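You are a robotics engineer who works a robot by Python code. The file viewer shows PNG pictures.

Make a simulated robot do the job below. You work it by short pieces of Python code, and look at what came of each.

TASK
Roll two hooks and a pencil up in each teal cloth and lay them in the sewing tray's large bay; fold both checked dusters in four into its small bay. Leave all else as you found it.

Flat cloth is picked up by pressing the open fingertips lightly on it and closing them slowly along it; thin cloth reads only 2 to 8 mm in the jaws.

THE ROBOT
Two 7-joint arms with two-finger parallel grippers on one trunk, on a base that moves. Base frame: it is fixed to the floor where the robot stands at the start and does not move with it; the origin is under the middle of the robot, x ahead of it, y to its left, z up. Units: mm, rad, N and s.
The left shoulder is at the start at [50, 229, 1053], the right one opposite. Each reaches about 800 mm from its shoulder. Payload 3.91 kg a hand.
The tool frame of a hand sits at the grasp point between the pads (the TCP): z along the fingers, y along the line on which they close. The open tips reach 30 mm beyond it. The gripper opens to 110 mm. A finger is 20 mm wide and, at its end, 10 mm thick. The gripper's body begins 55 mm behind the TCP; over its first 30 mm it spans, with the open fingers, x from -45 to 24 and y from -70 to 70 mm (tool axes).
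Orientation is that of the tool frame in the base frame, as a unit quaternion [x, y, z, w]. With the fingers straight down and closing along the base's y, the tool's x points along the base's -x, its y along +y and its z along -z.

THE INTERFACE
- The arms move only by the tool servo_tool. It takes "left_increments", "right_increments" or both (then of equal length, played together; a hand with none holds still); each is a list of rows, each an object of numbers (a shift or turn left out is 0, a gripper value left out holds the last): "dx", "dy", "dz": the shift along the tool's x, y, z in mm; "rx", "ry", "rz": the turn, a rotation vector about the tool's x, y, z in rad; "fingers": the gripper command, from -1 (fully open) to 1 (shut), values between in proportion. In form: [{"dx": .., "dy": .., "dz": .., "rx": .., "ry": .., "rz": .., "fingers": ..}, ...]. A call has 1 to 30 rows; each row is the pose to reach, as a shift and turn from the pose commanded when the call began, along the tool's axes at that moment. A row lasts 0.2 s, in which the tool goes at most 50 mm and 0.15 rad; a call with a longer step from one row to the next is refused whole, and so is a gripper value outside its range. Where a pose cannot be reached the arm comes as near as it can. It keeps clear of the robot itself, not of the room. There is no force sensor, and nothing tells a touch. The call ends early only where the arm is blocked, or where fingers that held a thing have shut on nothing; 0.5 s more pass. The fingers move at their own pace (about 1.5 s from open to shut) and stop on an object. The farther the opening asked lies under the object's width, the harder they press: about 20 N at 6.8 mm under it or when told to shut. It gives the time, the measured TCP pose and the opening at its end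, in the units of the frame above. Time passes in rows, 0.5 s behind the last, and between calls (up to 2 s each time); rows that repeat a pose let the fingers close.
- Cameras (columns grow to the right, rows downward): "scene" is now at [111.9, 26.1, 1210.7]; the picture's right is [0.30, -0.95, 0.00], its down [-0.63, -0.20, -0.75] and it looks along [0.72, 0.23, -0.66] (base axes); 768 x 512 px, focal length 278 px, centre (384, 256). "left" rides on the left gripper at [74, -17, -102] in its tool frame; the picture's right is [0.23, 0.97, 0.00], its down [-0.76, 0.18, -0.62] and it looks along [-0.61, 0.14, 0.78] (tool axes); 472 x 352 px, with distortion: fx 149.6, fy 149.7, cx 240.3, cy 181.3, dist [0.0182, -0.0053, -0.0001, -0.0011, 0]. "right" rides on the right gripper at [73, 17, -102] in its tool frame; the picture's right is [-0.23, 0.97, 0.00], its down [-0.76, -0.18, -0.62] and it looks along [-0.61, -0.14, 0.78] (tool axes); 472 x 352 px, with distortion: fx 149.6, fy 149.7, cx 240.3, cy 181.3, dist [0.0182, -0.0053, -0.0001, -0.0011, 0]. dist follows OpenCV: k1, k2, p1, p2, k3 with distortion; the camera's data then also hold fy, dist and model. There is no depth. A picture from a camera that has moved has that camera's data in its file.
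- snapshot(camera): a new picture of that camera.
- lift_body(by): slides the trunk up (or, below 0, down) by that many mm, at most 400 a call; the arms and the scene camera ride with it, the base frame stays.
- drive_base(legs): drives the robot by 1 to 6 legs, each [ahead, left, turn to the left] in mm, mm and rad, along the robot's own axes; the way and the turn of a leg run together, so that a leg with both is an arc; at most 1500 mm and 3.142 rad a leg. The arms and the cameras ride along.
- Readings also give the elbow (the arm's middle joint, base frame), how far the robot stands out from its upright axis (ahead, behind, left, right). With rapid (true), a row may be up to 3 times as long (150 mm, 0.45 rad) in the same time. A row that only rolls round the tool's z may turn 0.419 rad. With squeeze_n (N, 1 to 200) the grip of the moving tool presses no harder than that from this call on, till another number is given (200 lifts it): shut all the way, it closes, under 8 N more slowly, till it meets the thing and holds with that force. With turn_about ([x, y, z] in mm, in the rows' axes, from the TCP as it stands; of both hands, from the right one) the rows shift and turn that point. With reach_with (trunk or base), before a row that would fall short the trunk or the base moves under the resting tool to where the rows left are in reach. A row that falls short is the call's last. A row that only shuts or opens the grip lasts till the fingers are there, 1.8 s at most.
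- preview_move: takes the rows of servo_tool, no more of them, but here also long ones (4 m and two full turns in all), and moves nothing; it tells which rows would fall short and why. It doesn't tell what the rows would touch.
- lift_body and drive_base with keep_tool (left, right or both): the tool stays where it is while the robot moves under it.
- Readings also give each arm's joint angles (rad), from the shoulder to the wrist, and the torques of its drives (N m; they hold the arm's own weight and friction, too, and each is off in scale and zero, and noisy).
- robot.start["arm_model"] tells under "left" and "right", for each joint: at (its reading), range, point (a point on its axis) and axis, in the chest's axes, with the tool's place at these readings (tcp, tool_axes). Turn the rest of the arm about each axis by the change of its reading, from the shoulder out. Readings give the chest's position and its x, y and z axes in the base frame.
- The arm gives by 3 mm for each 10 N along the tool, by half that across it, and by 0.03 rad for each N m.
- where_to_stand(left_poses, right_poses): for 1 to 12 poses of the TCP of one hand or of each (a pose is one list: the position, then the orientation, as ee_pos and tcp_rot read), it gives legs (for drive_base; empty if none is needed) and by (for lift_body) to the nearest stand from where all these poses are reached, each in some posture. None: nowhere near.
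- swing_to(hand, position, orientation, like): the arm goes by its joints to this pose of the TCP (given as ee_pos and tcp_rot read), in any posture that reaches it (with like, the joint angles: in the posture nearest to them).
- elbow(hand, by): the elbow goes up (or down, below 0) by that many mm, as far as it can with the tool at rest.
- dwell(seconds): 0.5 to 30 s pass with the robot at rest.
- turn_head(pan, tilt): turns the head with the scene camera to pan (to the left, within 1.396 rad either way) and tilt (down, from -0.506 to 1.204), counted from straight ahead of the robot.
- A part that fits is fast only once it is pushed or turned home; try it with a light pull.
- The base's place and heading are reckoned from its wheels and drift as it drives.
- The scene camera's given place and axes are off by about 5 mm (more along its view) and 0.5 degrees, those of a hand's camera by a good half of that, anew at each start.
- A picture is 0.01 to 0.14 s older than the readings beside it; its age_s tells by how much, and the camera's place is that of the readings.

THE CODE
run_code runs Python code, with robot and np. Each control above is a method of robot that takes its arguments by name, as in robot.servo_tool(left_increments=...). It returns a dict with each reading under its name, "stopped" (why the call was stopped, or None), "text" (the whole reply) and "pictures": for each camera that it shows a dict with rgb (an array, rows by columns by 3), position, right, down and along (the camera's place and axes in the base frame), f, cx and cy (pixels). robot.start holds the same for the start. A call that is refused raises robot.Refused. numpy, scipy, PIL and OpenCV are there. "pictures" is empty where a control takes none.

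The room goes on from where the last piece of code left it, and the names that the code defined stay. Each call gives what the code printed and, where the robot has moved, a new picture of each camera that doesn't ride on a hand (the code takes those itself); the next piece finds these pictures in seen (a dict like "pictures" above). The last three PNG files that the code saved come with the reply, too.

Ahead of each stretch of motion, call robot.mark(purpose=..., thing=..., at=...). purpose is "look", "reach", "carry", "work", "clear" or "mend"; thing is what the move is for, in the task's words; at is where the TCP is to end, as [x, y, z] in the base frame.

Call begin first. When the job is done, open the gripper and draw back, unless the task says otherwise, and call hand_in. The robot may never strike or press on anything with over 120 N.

Request:
begin()

```text
The code runs in /workdir/runs/start0.
t: 0.0
left_ee_pos: [331.0, 471.5, 1024.9]
left_tcp_rot: [0.0, 1.0, 0.0, -0.004]
left_grip_width: 110.0
left_joint angles: [0.265, 1.979, -0.065, 1.82, 2.011, -1.682, 0.204]
left_joint torques: [6.27, 11.06, 5.5, -3.29, 0.02, -0.02, 0.08]
left_elbow: [36.9, 514.1, 1174.8]
right_ee_pos: [411.0, 74.4, 959.7]
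right_tcp_rot: [0.0, 1.0, 0.002, 0.003]
right_grip_width: 110.0
right_joint angles: [1.644, 0.016, -1.346, 1.466, -1.525, 1.798, -1.677]
right_joint torques: [13.71, -0.03, 6.47, -0.66, -0.06, 0.3, 0.05]
right_elbow: [359.0, -214.1, 1080.1]
trunk travel left (down, up): [-273.0, 230.0]
robot x, y, heading: [-5.8, 0.6, -0.003]
stands out: [460.0, 300.0, 580.0, 300.0]
chest position: [0.1, 0.2, 1052.4]
chest axes: [[1.0, 0.0, 0.0], [0.0, 1.0, 0.0], [0.0, 0.0, 1.0]]
head pan, tilt: [0.305, 0.723]
at 0 s; pictures: scene
```

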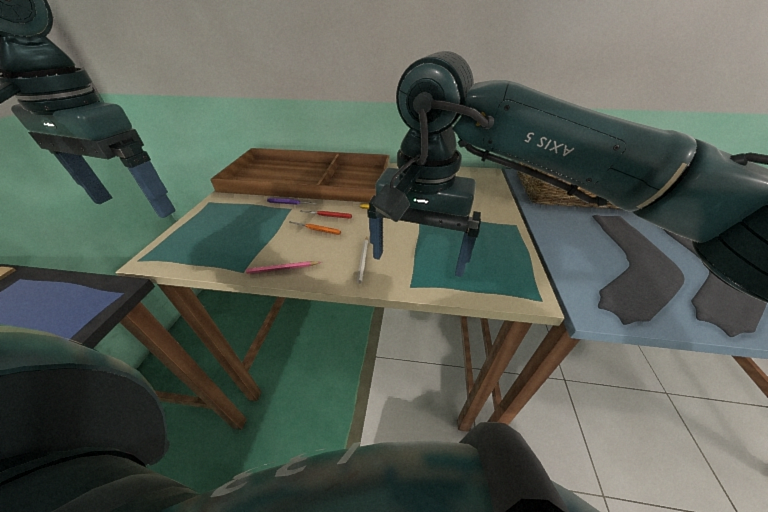

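```python
from PIL import Image
import cv2, json
print(robot.start.keys())
print(json.dumps(robot.start['arm_model'])[:3000])
def save(p,name,scale=2,crop=None):
    im=Image.fromarray(p['rgb'])
    if crop: im=im.crop(crop)
    im=im.resize((int(im.width*scale),int(im.height*scale)),Image.LANCZOS); im.save(name)
pics={}
for c in ['scene','left','right']:
    r=robot.snapshot(camera=c); p=r['pictures'][c]; pics[c]=p
    print(c,{k:v for k,v in p.items() if k!='rgb'})
    save(p,c+'.png',2)
```

```text
dict_keys(['stopped', 'text', 't', 'left_ee_pos', 'left_tcp_rot', 'left_grip_width', 'left_joint angles', 'left_joint torques', 'left_elbow', 'right_ee_pos', 'right_tcp_rot', 'right_grip_width', 'right_joint angles', 'right_joint torques', 'right_elbow', 'trunk travel left (down, up)', 'robot x, y, heading', 'stands out', 'chest position', 'chest axes', 'head pan, tilt', 'pictures', 'arm_model'])
{"left": {"at": [0.26564, 1.97868, -0.06475, 1.8202, 2.00992, -1.68162, 0.20438], "range": [[-1.15192, 2.96706], [-0.40143, 2.56563], [-2.56563, 2.56563], [0.03491, 2.51327], [-2.86234, 2.86234], [-2.00713, 2.00713], [-3.00197, 3.00197]], "point": [[50.0, 164.6, 0.0], [50.0, 229.0, 0.0], [40.3, 314.4, 35.6], [37.3, 514.1, 122.7], [133.6, 512.6, 141.1], [332.3, 471.5, 162.3], [331.9, 471.5, 107.3]], "axis": [[0.0, -1.0, 0.0], [0.9649, 0.0, 0.2626], [0.1041, -0.918, -0.3827], [0.1781, 0.3958, -0.9009], [-0.9739, 0.2017, -0.1039], [-0.203, -0.9792, 0.0017], [0.007, 0.0002, 1.0]], "slides": [false, false, false, false, false, false, false], "tcp": [330.9, 471.5, -27.7], "tool_axes": [[-1.0, 0.0, 0.007], [0.0, 1.0, -0.0002], [-0.007, -0.0002, -1.0]]}, "right": {"at": [1.64445, 0.01606, -1.346, 1.46695, -1.52594, 1.79786, -1.67709], "range": [[-1.15192, 2.96706], [-0.40143, 2.56563], [-2.56563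, 2.56563], [0.03491, 2.51327], [-2.86234, 2.86234], [-2.00713, 2.00713], [-3.00197, 3.00197]], "point": [[50.0, -164.6, 0.0], [50.0, -229.0, 0.0], [142.7, -230.5, 6.9], [359.1, -214.5, 27.3], [388.8, -123.9, 50.4], [409.7, 73.5, 97.3], [410.1, 73.8, 42.3]], "axis": [[0.0, -1.0, 0.0], [0.0737, 0.0, -0.9973], [0.9972, -0.016, 0.0737], [-0.0754, -0.2228, 0.9719], [0.1026, 0.9678, 0.2298], [-0.9942, 0.1069, -0.0065], [0.007, 0.0042, -1.0]], "slides": [false, false, false, false, false, false, false], "tcp": [411.0, 74.3, -92.7], "tool_axes": [[-1.0, 0.0009, -0.007], [0.0008, 1.0, 0.0042], [0.007, 0.0042, -1.0]]}}
scene {'position': array([ 111.9,   26.1, 1210.7]), 'right': array([ 0.3005, -0.9538,  0.    ]), 'down': array([-0.6309, -0.1987, -0.75  ]), 'along': array([ 0.7154,  0.2254, -0.6614]), 'f': 278.4, 'cx': 384.0, 'cy': 256.0, 'age_s': 0.112}
left {'position': array([ 258. ,  454.5, 1128.1]), 'right': array([-2.259e-01,  9.741e-01,  7.000e-04]), 'down': array([0.7669, 0.1774, 0.6168]), 'along': array([ 0.6007,  0.1399, -0.7871]), 'f': 149.6, 'cx': 240.3, 'cy': 181.3, 'fy': 149.7, 'dist': array([ 0.0182, -0.0053, -0.0001, -0.0011,  0.    ]), 'model': 'radial', 'age_s': 0.097}
right {'position': array([ 336.6,   91.4, 1062. ]), 'right': array([0.229 , 0.9734, 0.0047]), 'down': array([ 0.7575, -0.1812,  0.6271]), 'along': array([ 0.6113, -0.1401, -0.7789]), 'f': 149.6, 'cx': 240.3, 'cy': 181.3, 'fy': 149.7, 'dist': array([ 0.0182, -0.0053, -0.0001, -0.0011,  0.    ]), 'model': 'radial', 'age_s': 0.1}
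at 0 s; pictures: scene.png, left.png, right.png
```

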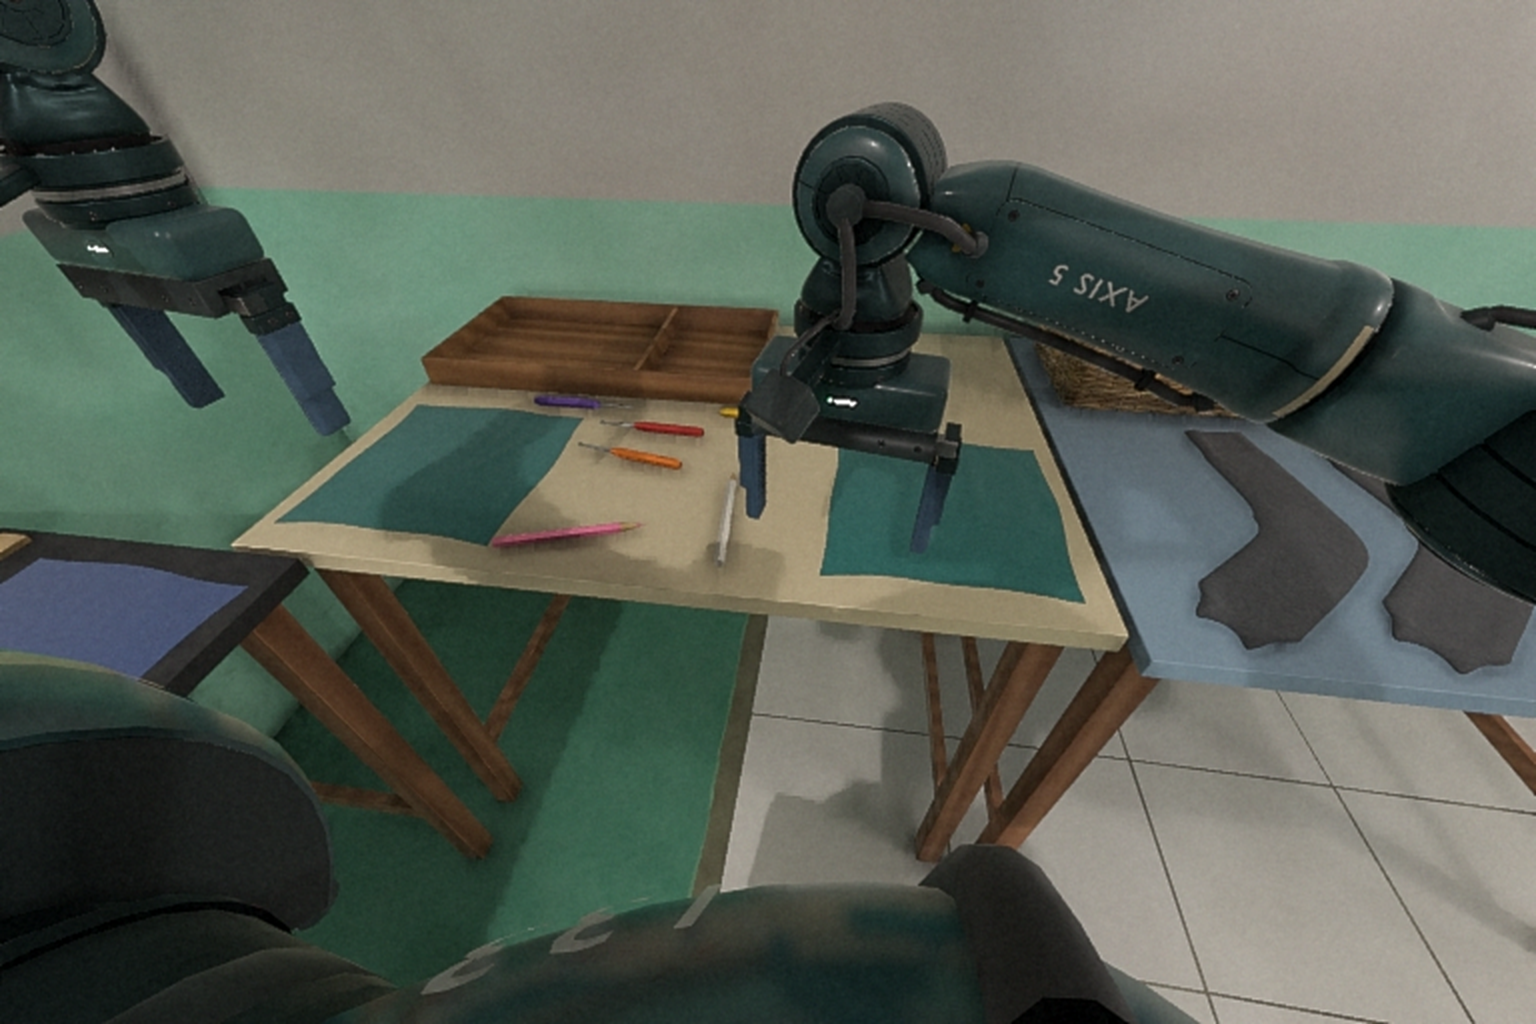

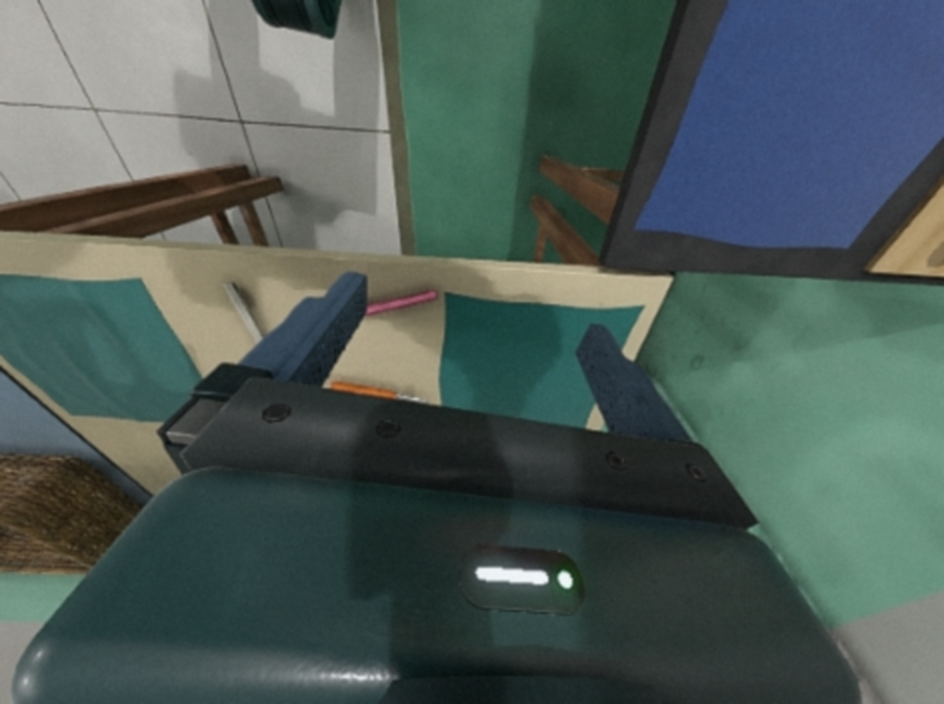

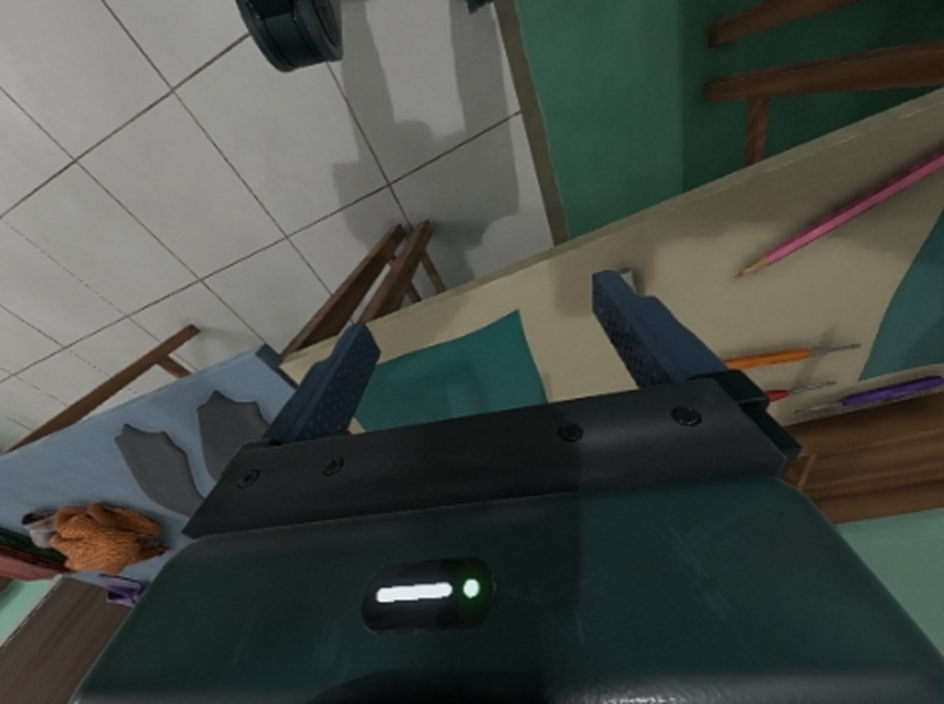

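```python
robot.mark(purpose='look',thing='checked dusters',at=[331,471,1025])
r=robot.turn_head(pan=1.39,tilt=0.65); pL=r['pictures']['scene']; save(pL,'a.png',2)
r=robot.turn_head(pan=-1.0,tilt=0.6); pR=r['pictures']['scene']; save(pR,'b.png',2)
print(r['text'])
```

```text
Traceback (most recent call last):
  File "code2", line 3, in <module>
    r=robot.turn_head(pan=1.39,tilt=0.65); pL=r['pictures']['scene']; save(pL,'a.png',2)
                                              ~~~~~~~~~~~~~^^^^^^^^^
KeyError: 'scene'
at 2 s; pictures: scene
```

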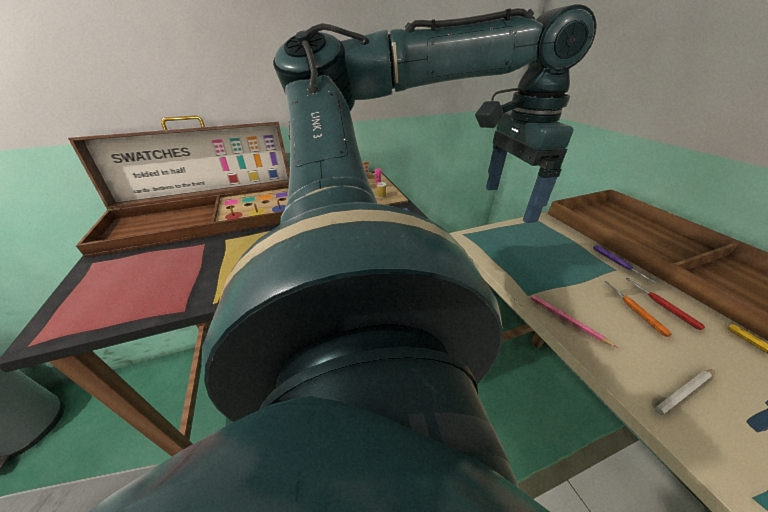

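```python
def snap(c='scene'):
    return robot.snapshot(camera=c)['pictures'][c]
pL=snap(); save(pL,'a.png',2)
r=robot.turn_head(pan=-1.1,tilt=0.6); pR=snap(); save(pR,'b.png',2)
print(r['text'])
```

```text
t: 4.4
left_ee_pos: [331.0, 471.5, 1024.9]
left_tcp_rot: [0.0, 1.0, 0.0, -0.004]
left_grip_width: 110.0
left_joint angles: [0.265, 1.979, -0.065, 1.82, 2.011, -1.682, 0.204]
left_joint torques: [6.55, 11.09, 5.84, -3.41, 0.0, -0.01, 0.08]
left_elbow: [36.9, 514.1, 1174.8]
right_ee_pos: [411.0, 74.4, 959.7]
right_tcp_rot: [0.0, 1.0, 0.002, 0.003]
right_grip_width: 110.0
right_joint angles: [1.644, 0.016, -1.346, 1.466, -1.525, 1.798, -1.677]
right_joint torques: [14.24, -0.53, 6.28, -0.26, -0.01, 0.33, 0.07]
right_elbow: [359.0, -214.1, 1080.1]
trunk travel left (down, up): [-273.0, 230.0]
robot x, y, heading: [-5.8, 0.6, -0.003]
stands out: [460.0, 300.0, 580.0, 300.0]
chest position: [0.1, 0.2, 1052.4]
chest axes: [[1.0, 0.0, 0.0], [0.0, 1.0, 0.0], [0.0, 0.0, 1.0]]
head pan, tilt: [-1.1, 0.6]
at 4 s; pictures: scene, a.png, b.png
```

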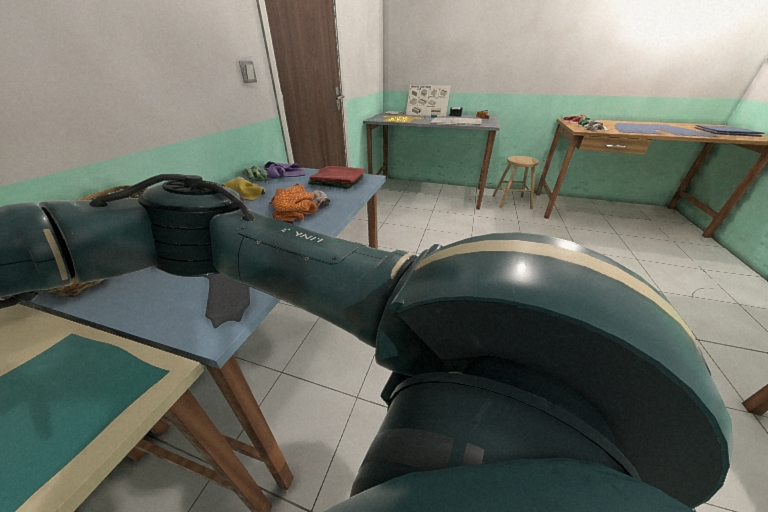

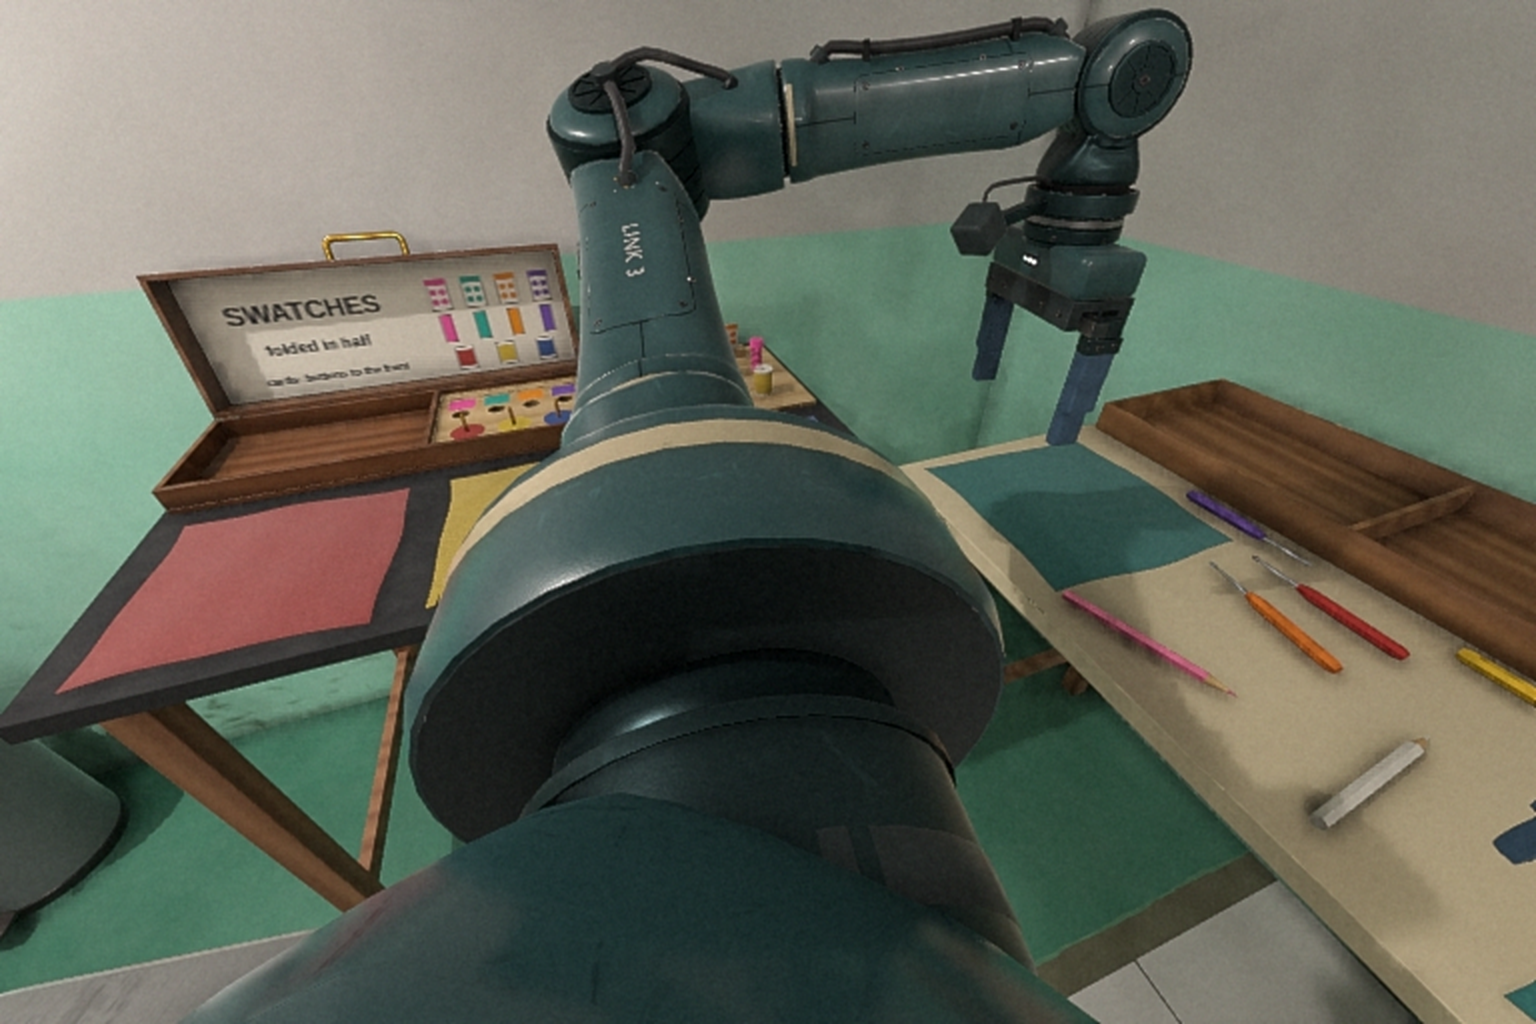

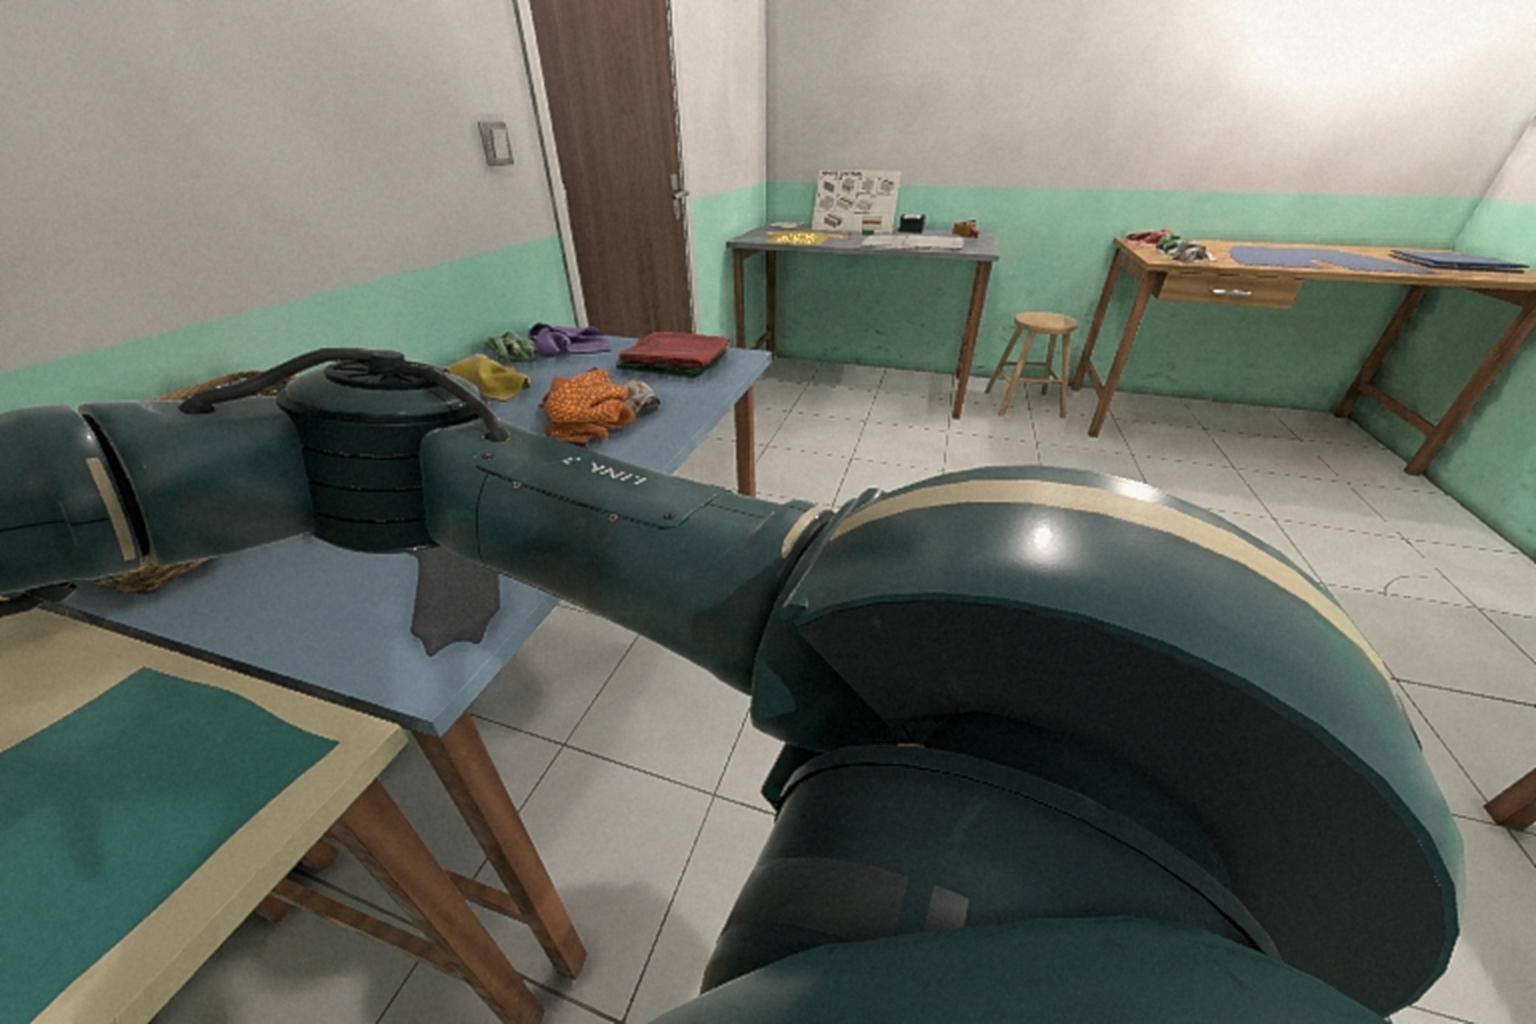

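```python
r=robot.turn_head(pan=-1.396,tilt=0.45); pR2=snap(); save(pR2,'b.png',2)
save(pR,'c.png',4,(200,60,768,260))
```

```text
at 6 s; pictures: scene, b.png
```

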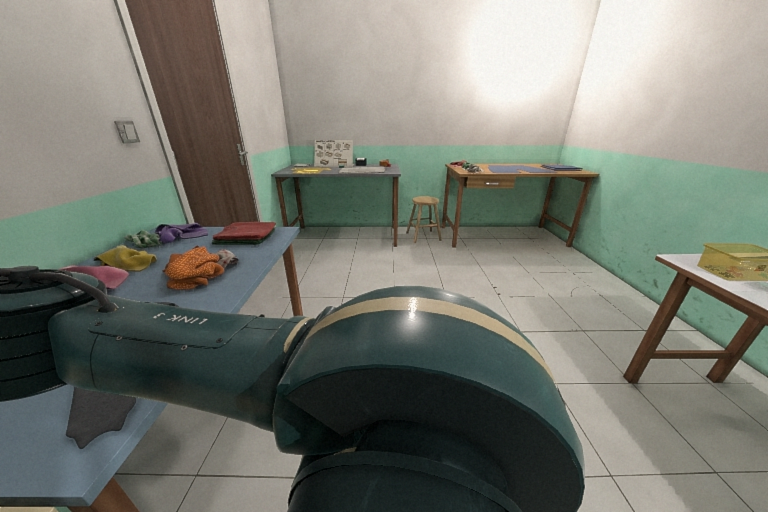

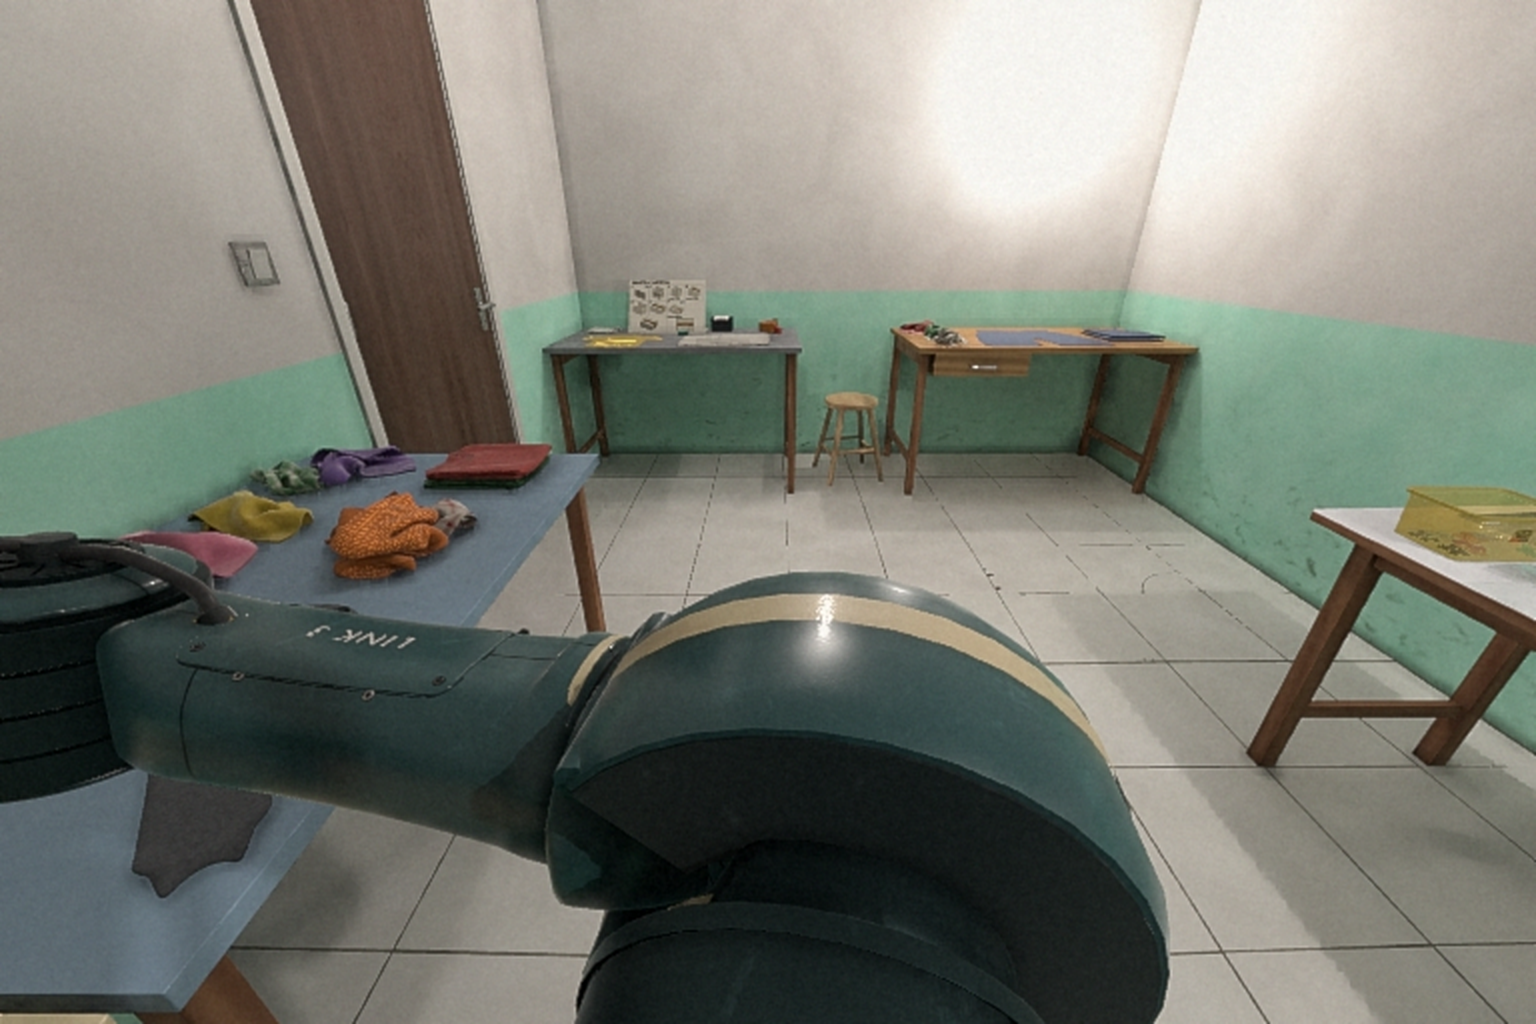

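```python
from scipy.spatial.transform import Rotation as Rot
def ray(p,u,v):
    if 'dist' in p:
        K=np.array([[p['f'],0,p['cx']],[0,p['fy'],p['cy']],[0,0,1.]])
        x,y=cv2.undistortPoints(np.array([[[u,v]]],float),K,np.array(p['dist'],float))[0,0]
    else:
        x,y=(u-p['cx'])/p['f'],(v-p['cy'])/p['f']
    d=np.array(p['along'])+x*np.array(p['right'])+y*np.array(p['down'])
    return np.array(p['position'],float),d/np.linalg.norm(d)
def onz(p,u,v,z):
    o,d=ray(p,u,v); return o+d*(z-o[2])/d[2]
def tri(*obs):
    A=np.zeros((3,3));b=np.zeros(3);rs=[]
    for p,u,v in obs:
        o,d=ray(p,u,v);M=np.eye(3)-np.outer(d,d);A+=M;b+=M@o;rs.append((o,M))
    x=np.linalg.solve(A,b); return x.round(1),[round(float(np.linalg.norm(M@(x-o))),1) for o,M in rs]
def proj(p,X):
    X=np.atleast_2d(np.array(X,float))-np.array(p['position'])
    z=X@p['along'];x=X@p['right']/z;y=X@p['down']/z
    if 'dist' in p:
        k1,k2,p1,p2,k3=p['dist'];r2=x*x+y*y;c=1+k1*r2+k2*r2*r2
        x,y=x*c+2*p1*x*y+p2*(r2+2*x*x),y*c+p1*(r2+2*y*y)+2*p2*x*y
        uv=np.c_[p['cx']+p['f']*x,p['cy']+p['fy']*y]
    else: uv=np.c_[p['cx']+p['f']*x,p['cy']+p['f']*y]
    uv[z<=0]=-1e4
    return uv
from PIL import ImageDraw
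def crop(p,box,name,s=4,grid=20):
    im=Image.fromarray(p['rgb']).crop(box); im=im.resize((im.width*s,im.height*s),Image.BICUBIC)
    d=ImageDraw.Draw(im)
    for u in range((box[0]//grid+1)*grid,box[2],grid):
        x=(u+.5-box[0])*s; d.line([(x,0),(x,8)],fill=(255,255,0)); d.text((x+2,8),str(u),fill=(255,255,0))
    for v in range((box[1]//grid+1)*grid,box[3],grid):
        y=(v+.5-box[1])*s; d.line([(0,y),(8,y)],fill=(255,255,0)); d.text((10,y-5),str(v),fill=(255,255,0))
    im.save(name)
S0=pics['scene'];L0=pics['left'];R0=pics['right']
crop(S0,(100,130,400,320),'a.png',5)
crop(L0,(0,100,360,240),'b.png',4)
crop(R0,(120,40,472,240),'c.png',4)
```

```text
at 6 s; pictures: a.png, b.png, c.png
```

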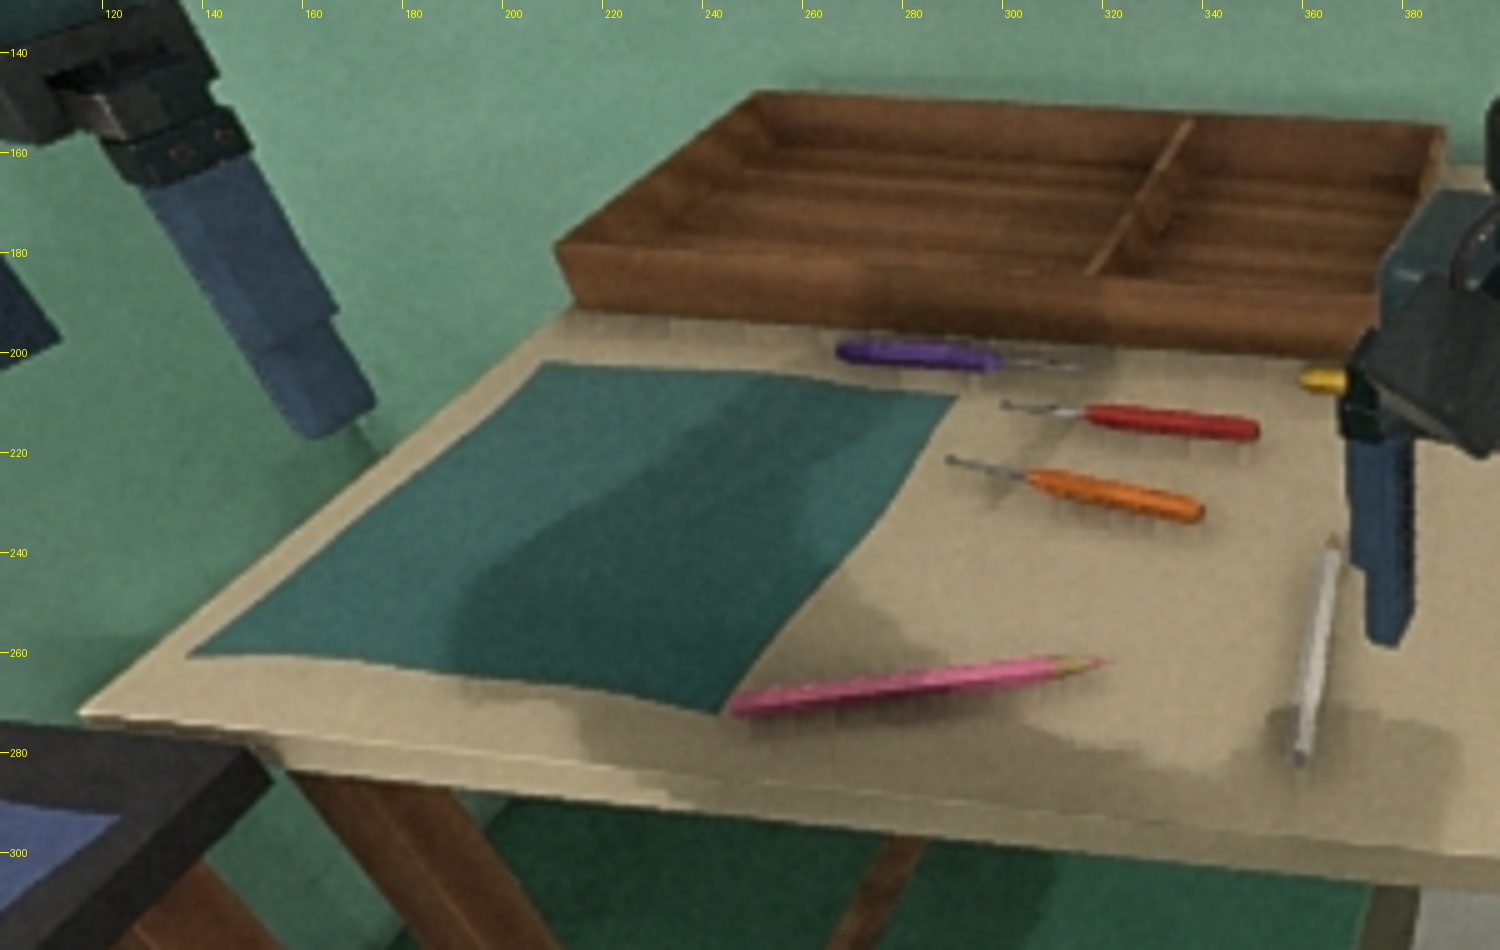

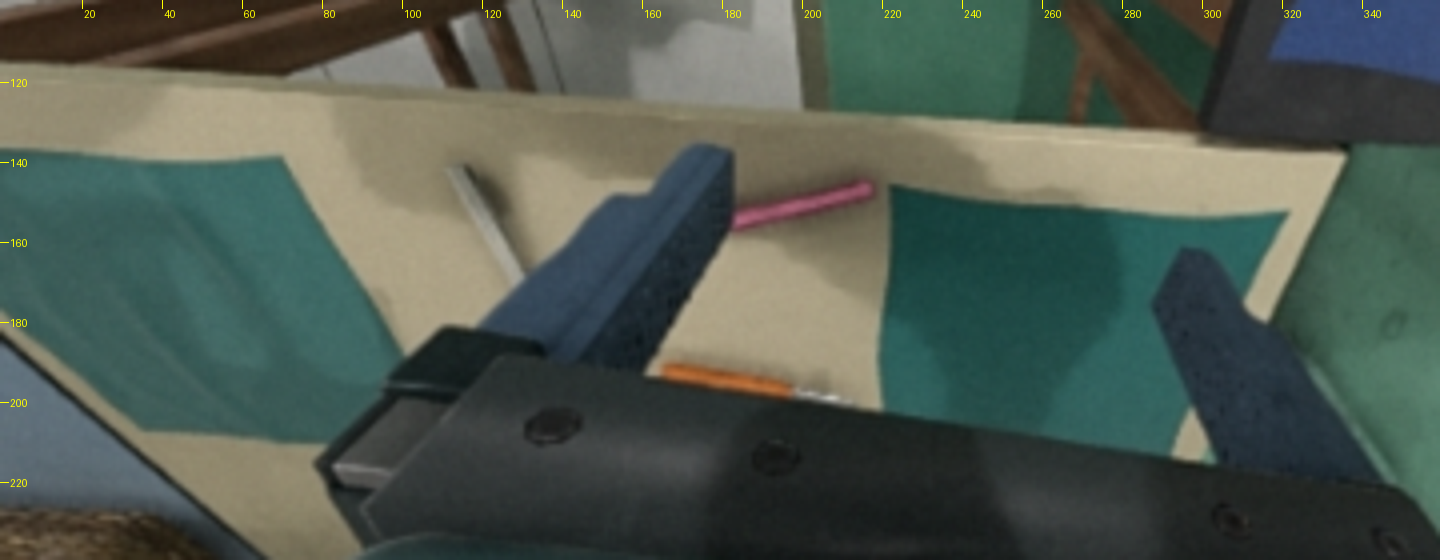

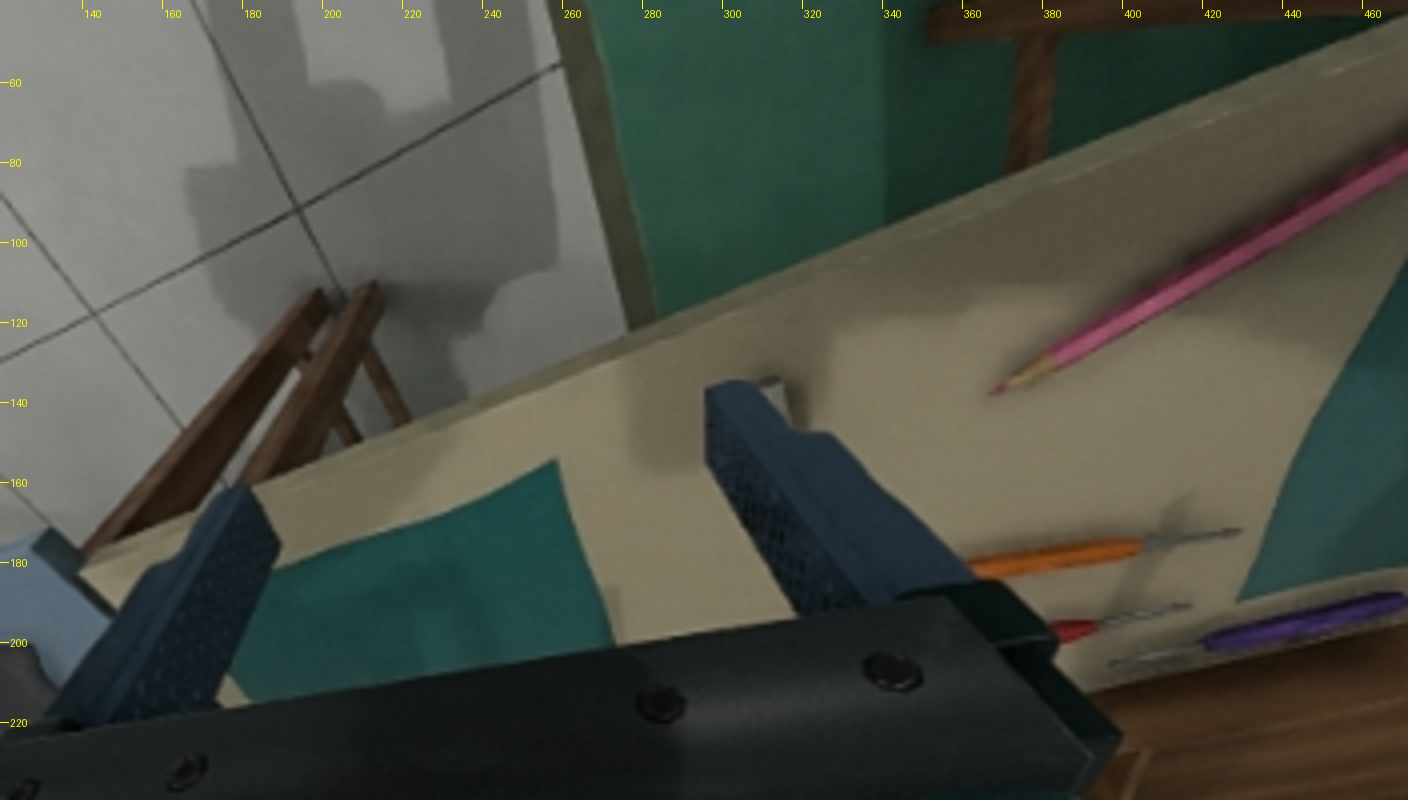

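```python
def c2(box,s,x,y): return (box[0]+x/s-.5,box[1]+y/s-.5)
a=lambda x,y:(S0,*c2((100,130),5,x,y)); b=lambda x,y:(L0,*c2((0,100),4,x,y)); c=lambda x,y:(R0,*c2((120,40),4,x,y))
print('cloth L near-left',tri(a(186,657),b(1290,211)))
print('cloth L near-right',tri(a(720,714),b(890,185)))
print('table near-left',tri(a(80,711),b(1346,152)))
print('cloth L far-right',tri(a(958,396),c(1237,601)))
print('pink tip',tri(a(1108,661),c(988,395)))
print('orange tip',tri(a(946,460),c(1241,531)))
print('cloth R near-left',tri((S0,410.5,287),b(282,156),c(556,459)))
print('cloth R far-right',tri((S0,516,225),b(143,430)))
```

```text
cloth L near-left (array([381.9, 690.2, 791.8]), [1.5, 1.5])
cloth L near-right (array([426.3, 445.9, 784.1]), [3.5, 3.5])
table near-left (array([341. , 698.9, 793.7]), [2.1, 2.1])
cloth L far-right (array([679.8, 479.9, 791.6]), [0.5, 0.5])
pink tip (array([499.6, 293. , 797.2]), [0.0, 0.0])
orange tip (array([612.2, 443.6, 799.6]), [0.5, 0.5])
cloth R near-left (array([492.8,  92.7, 783.3]), [4.9, 5.0, 2.2])
cloth R far-right (array([ 784.1, -122.6,  786.1]), [5.1, 5.1])
at 6 s; pictures: none, as the robot has not moved
```

```python
def topview(p,z,xr,yr,name=None,s=1.5,ang=0,grid=50,org=(0,0)):
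    # image up = +x', left = +y' in frame rotated by ang about org
    H=int((xr[1]-xr[0])*s);W=int((yr[1]-yr[0])*s)
    xs=xr[1]-(np.arange(H)+.5)/s; ys=yr[1]-(np.arange(W)+.5)/s
    X,Y=np.meshgrid(xs,ys,indexing='ij');ca,sa=np.cos(ang),np.sin(ang)
    P=np.c_[org[0]+ca*X.ravel()-sa*Y.ravel(),org[1]+sa*X.ravel()+ca*Y.ravel(),np.full(X.size,z)]
    uv=proj(p,P).astype(np.float32)
    im=cv2.remap(p['rgb'],uv[:,0].reshape(H,W),uv[:,1].reshape(H,W),cv2.INTER_CUBIC)
    if name is None: return im
    I=Image.fromarray(im);d=ImageDraw.Draw(I)
    for x in np.arange(np.ceil(xr[0]/grid)*grid,xr[1],grid):
        r_=(xr[1]-x)*s; d.text((2,r_-5),str(int(x)),fill=(255,255,0))
        for y in np.arange(np.ceil(yr[0]/grid)*grid,yr[1],grid):
            c_=(yr[1]-y)*s; d.line([(c_-3,r_),(c_+3,r_)],fill=(255,255,0)); d.line([(c_,r_-3),(c_,r_+3)],fill=(255,255,0))
    for y in np.arange(np.ceil(yr[0]/grid)*grid,yr[1],grid):
        d.text(((yr[1]-y)*s-8,2),str(int(y)),fill=(255,255,0))
    I.save(name); return im
topview(S0,790,(250,1150),(-300,850),'a.png',1.3);
topview(pL,790,(250,1150),(-300,850),'b.png',1.3);
```

```text
at 6 s; pictures: a.png, b.png
```

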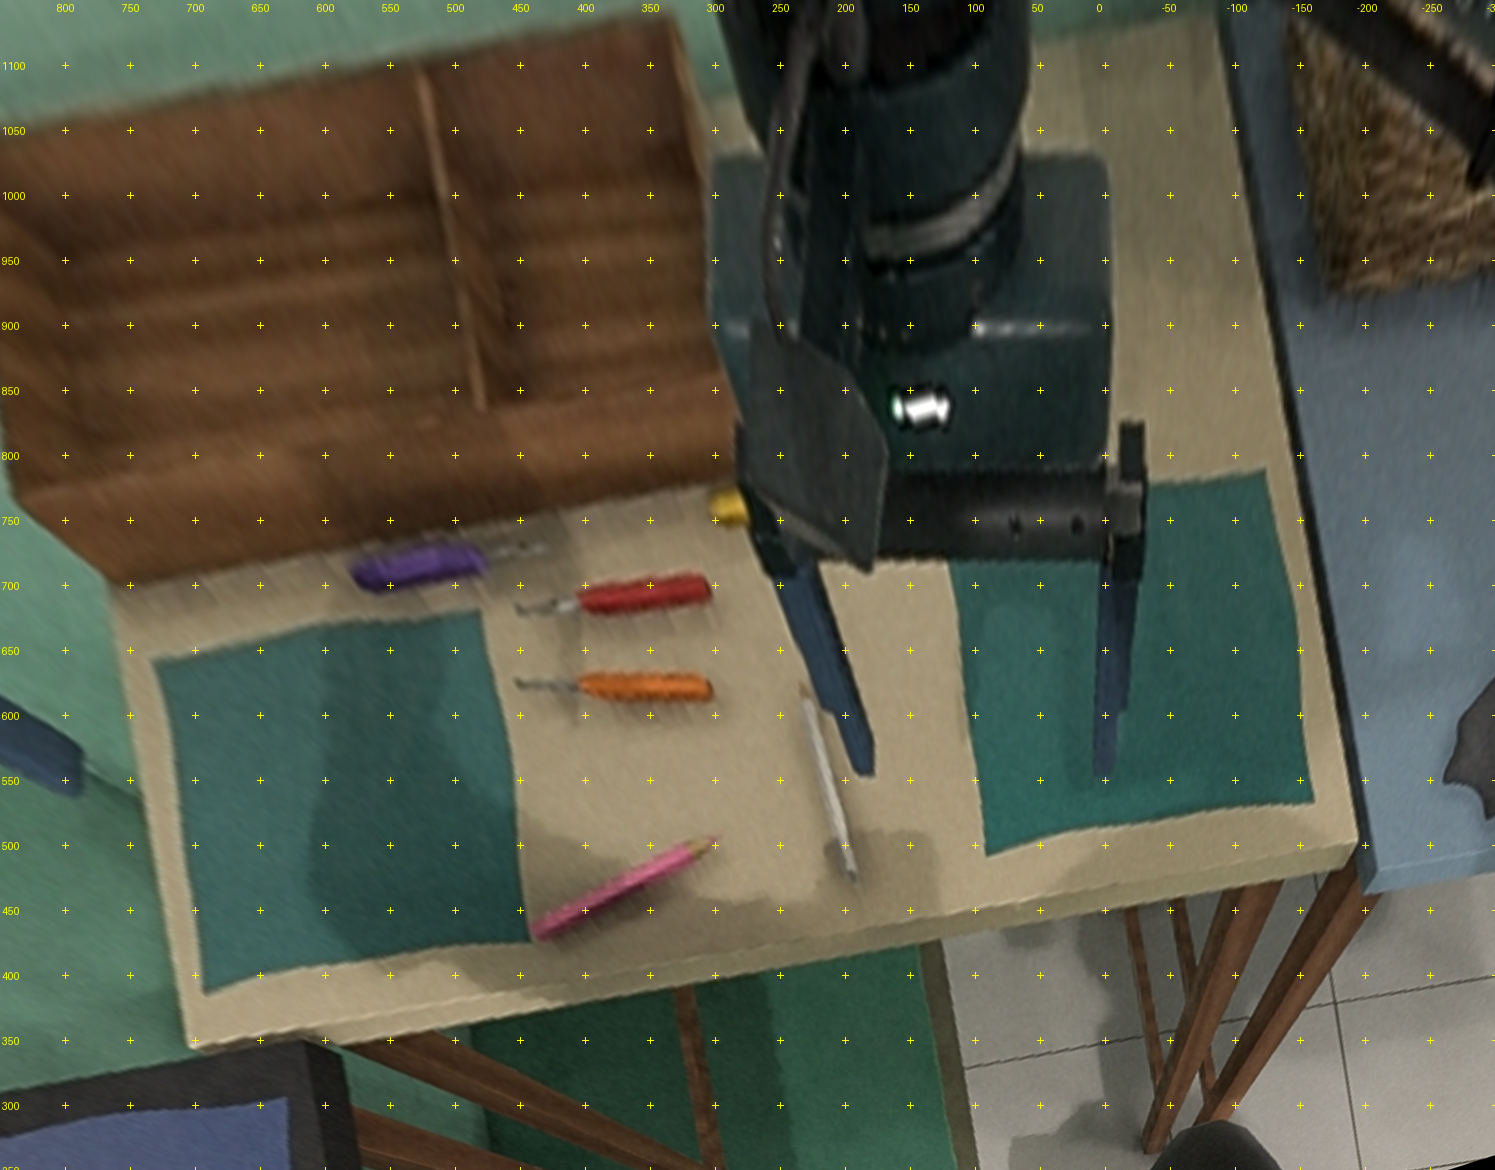

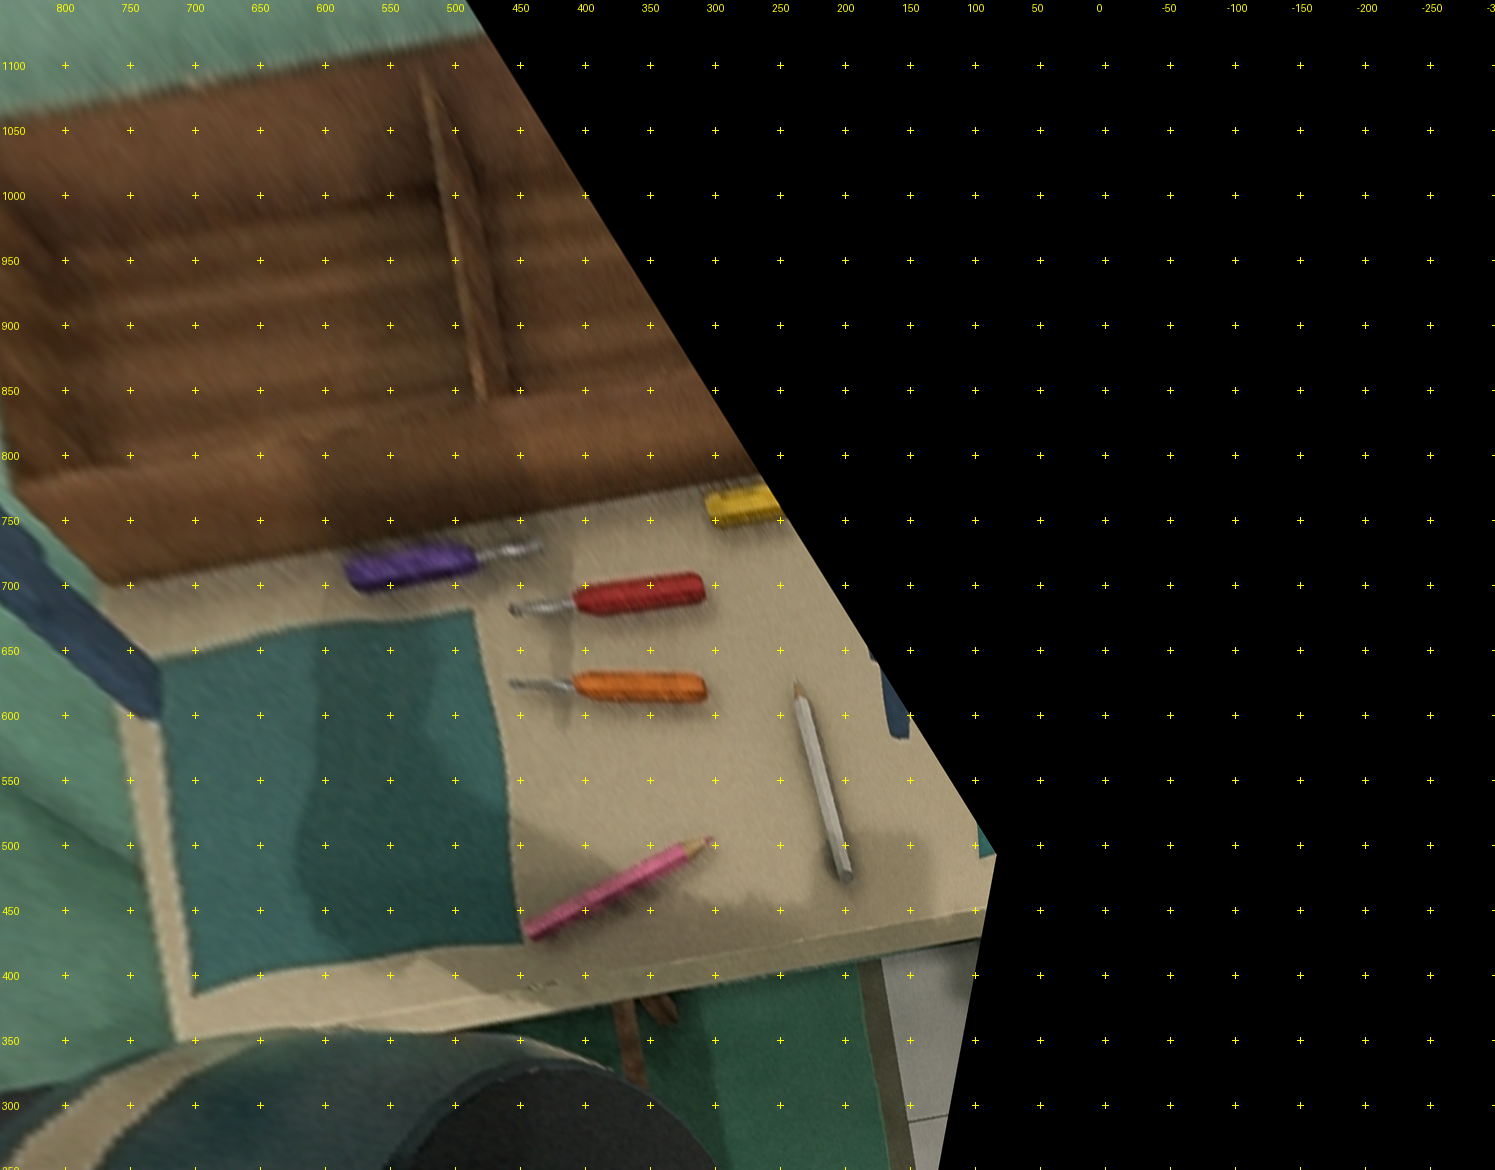

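```python
TA=0.1744
def toT(P):
    P=np.array(P,float);c,s=np.cos(TA),np.sin(TA);Q=P.copy();Q[...,0]=c*P[...,0]+s*P[...,1];Q[...,1]=-s*P[...,0]+c*P[...,1];return Q
def frT(P):
    P=np.array(P,float);c,s=np.cos(TA),np.sin(TA);Q=P.copy();Q[...,0]=c*P[...,0]-s*P[...,1];Q[...,1]=s*P[...,0]+c*P[...,1];return Q
for n,(u,v) in dict(swleg=(482,858),Lleg=(510,800),Rleg=(932,862),blueleg=(990,850)).items():
    print(n,toT(onz(S0,u/2,v/2,0)).round())
print('wheel R',onz(R0,148,35,0).round(),onz(R0,148,35,70).round(),'wheel L',onz(L0,160,19,0).round(),onz(L0,160,19,70).round())
print('swatch corner',tri((S0,*c2((100,130),5,243,747)),(L0,*c2((0,100),4,1212,133))))
topview(R0,0,(-300,800),(-700,900),'a.png',0.8,grid=100);
topview(L0,0,(-300,800),(-700,900),'b.png',0.8,grid=100);
```

```text
swleg [404. 601.   0.]
Lleg [512. 598.   0.]
Rleg [ 510. -259.    0.]
blueleg [ 546. -373.    0.]
wheel R [ 140. -335.    0.] [ 153. -307.   70.] wheel L [181.  16.   0.] [186.  43.  70.]
swatch corner (array([349.4, 622.1, 787.3]), [1.9, 1.9])
at 6 s; pictures: a.png, b.png
```

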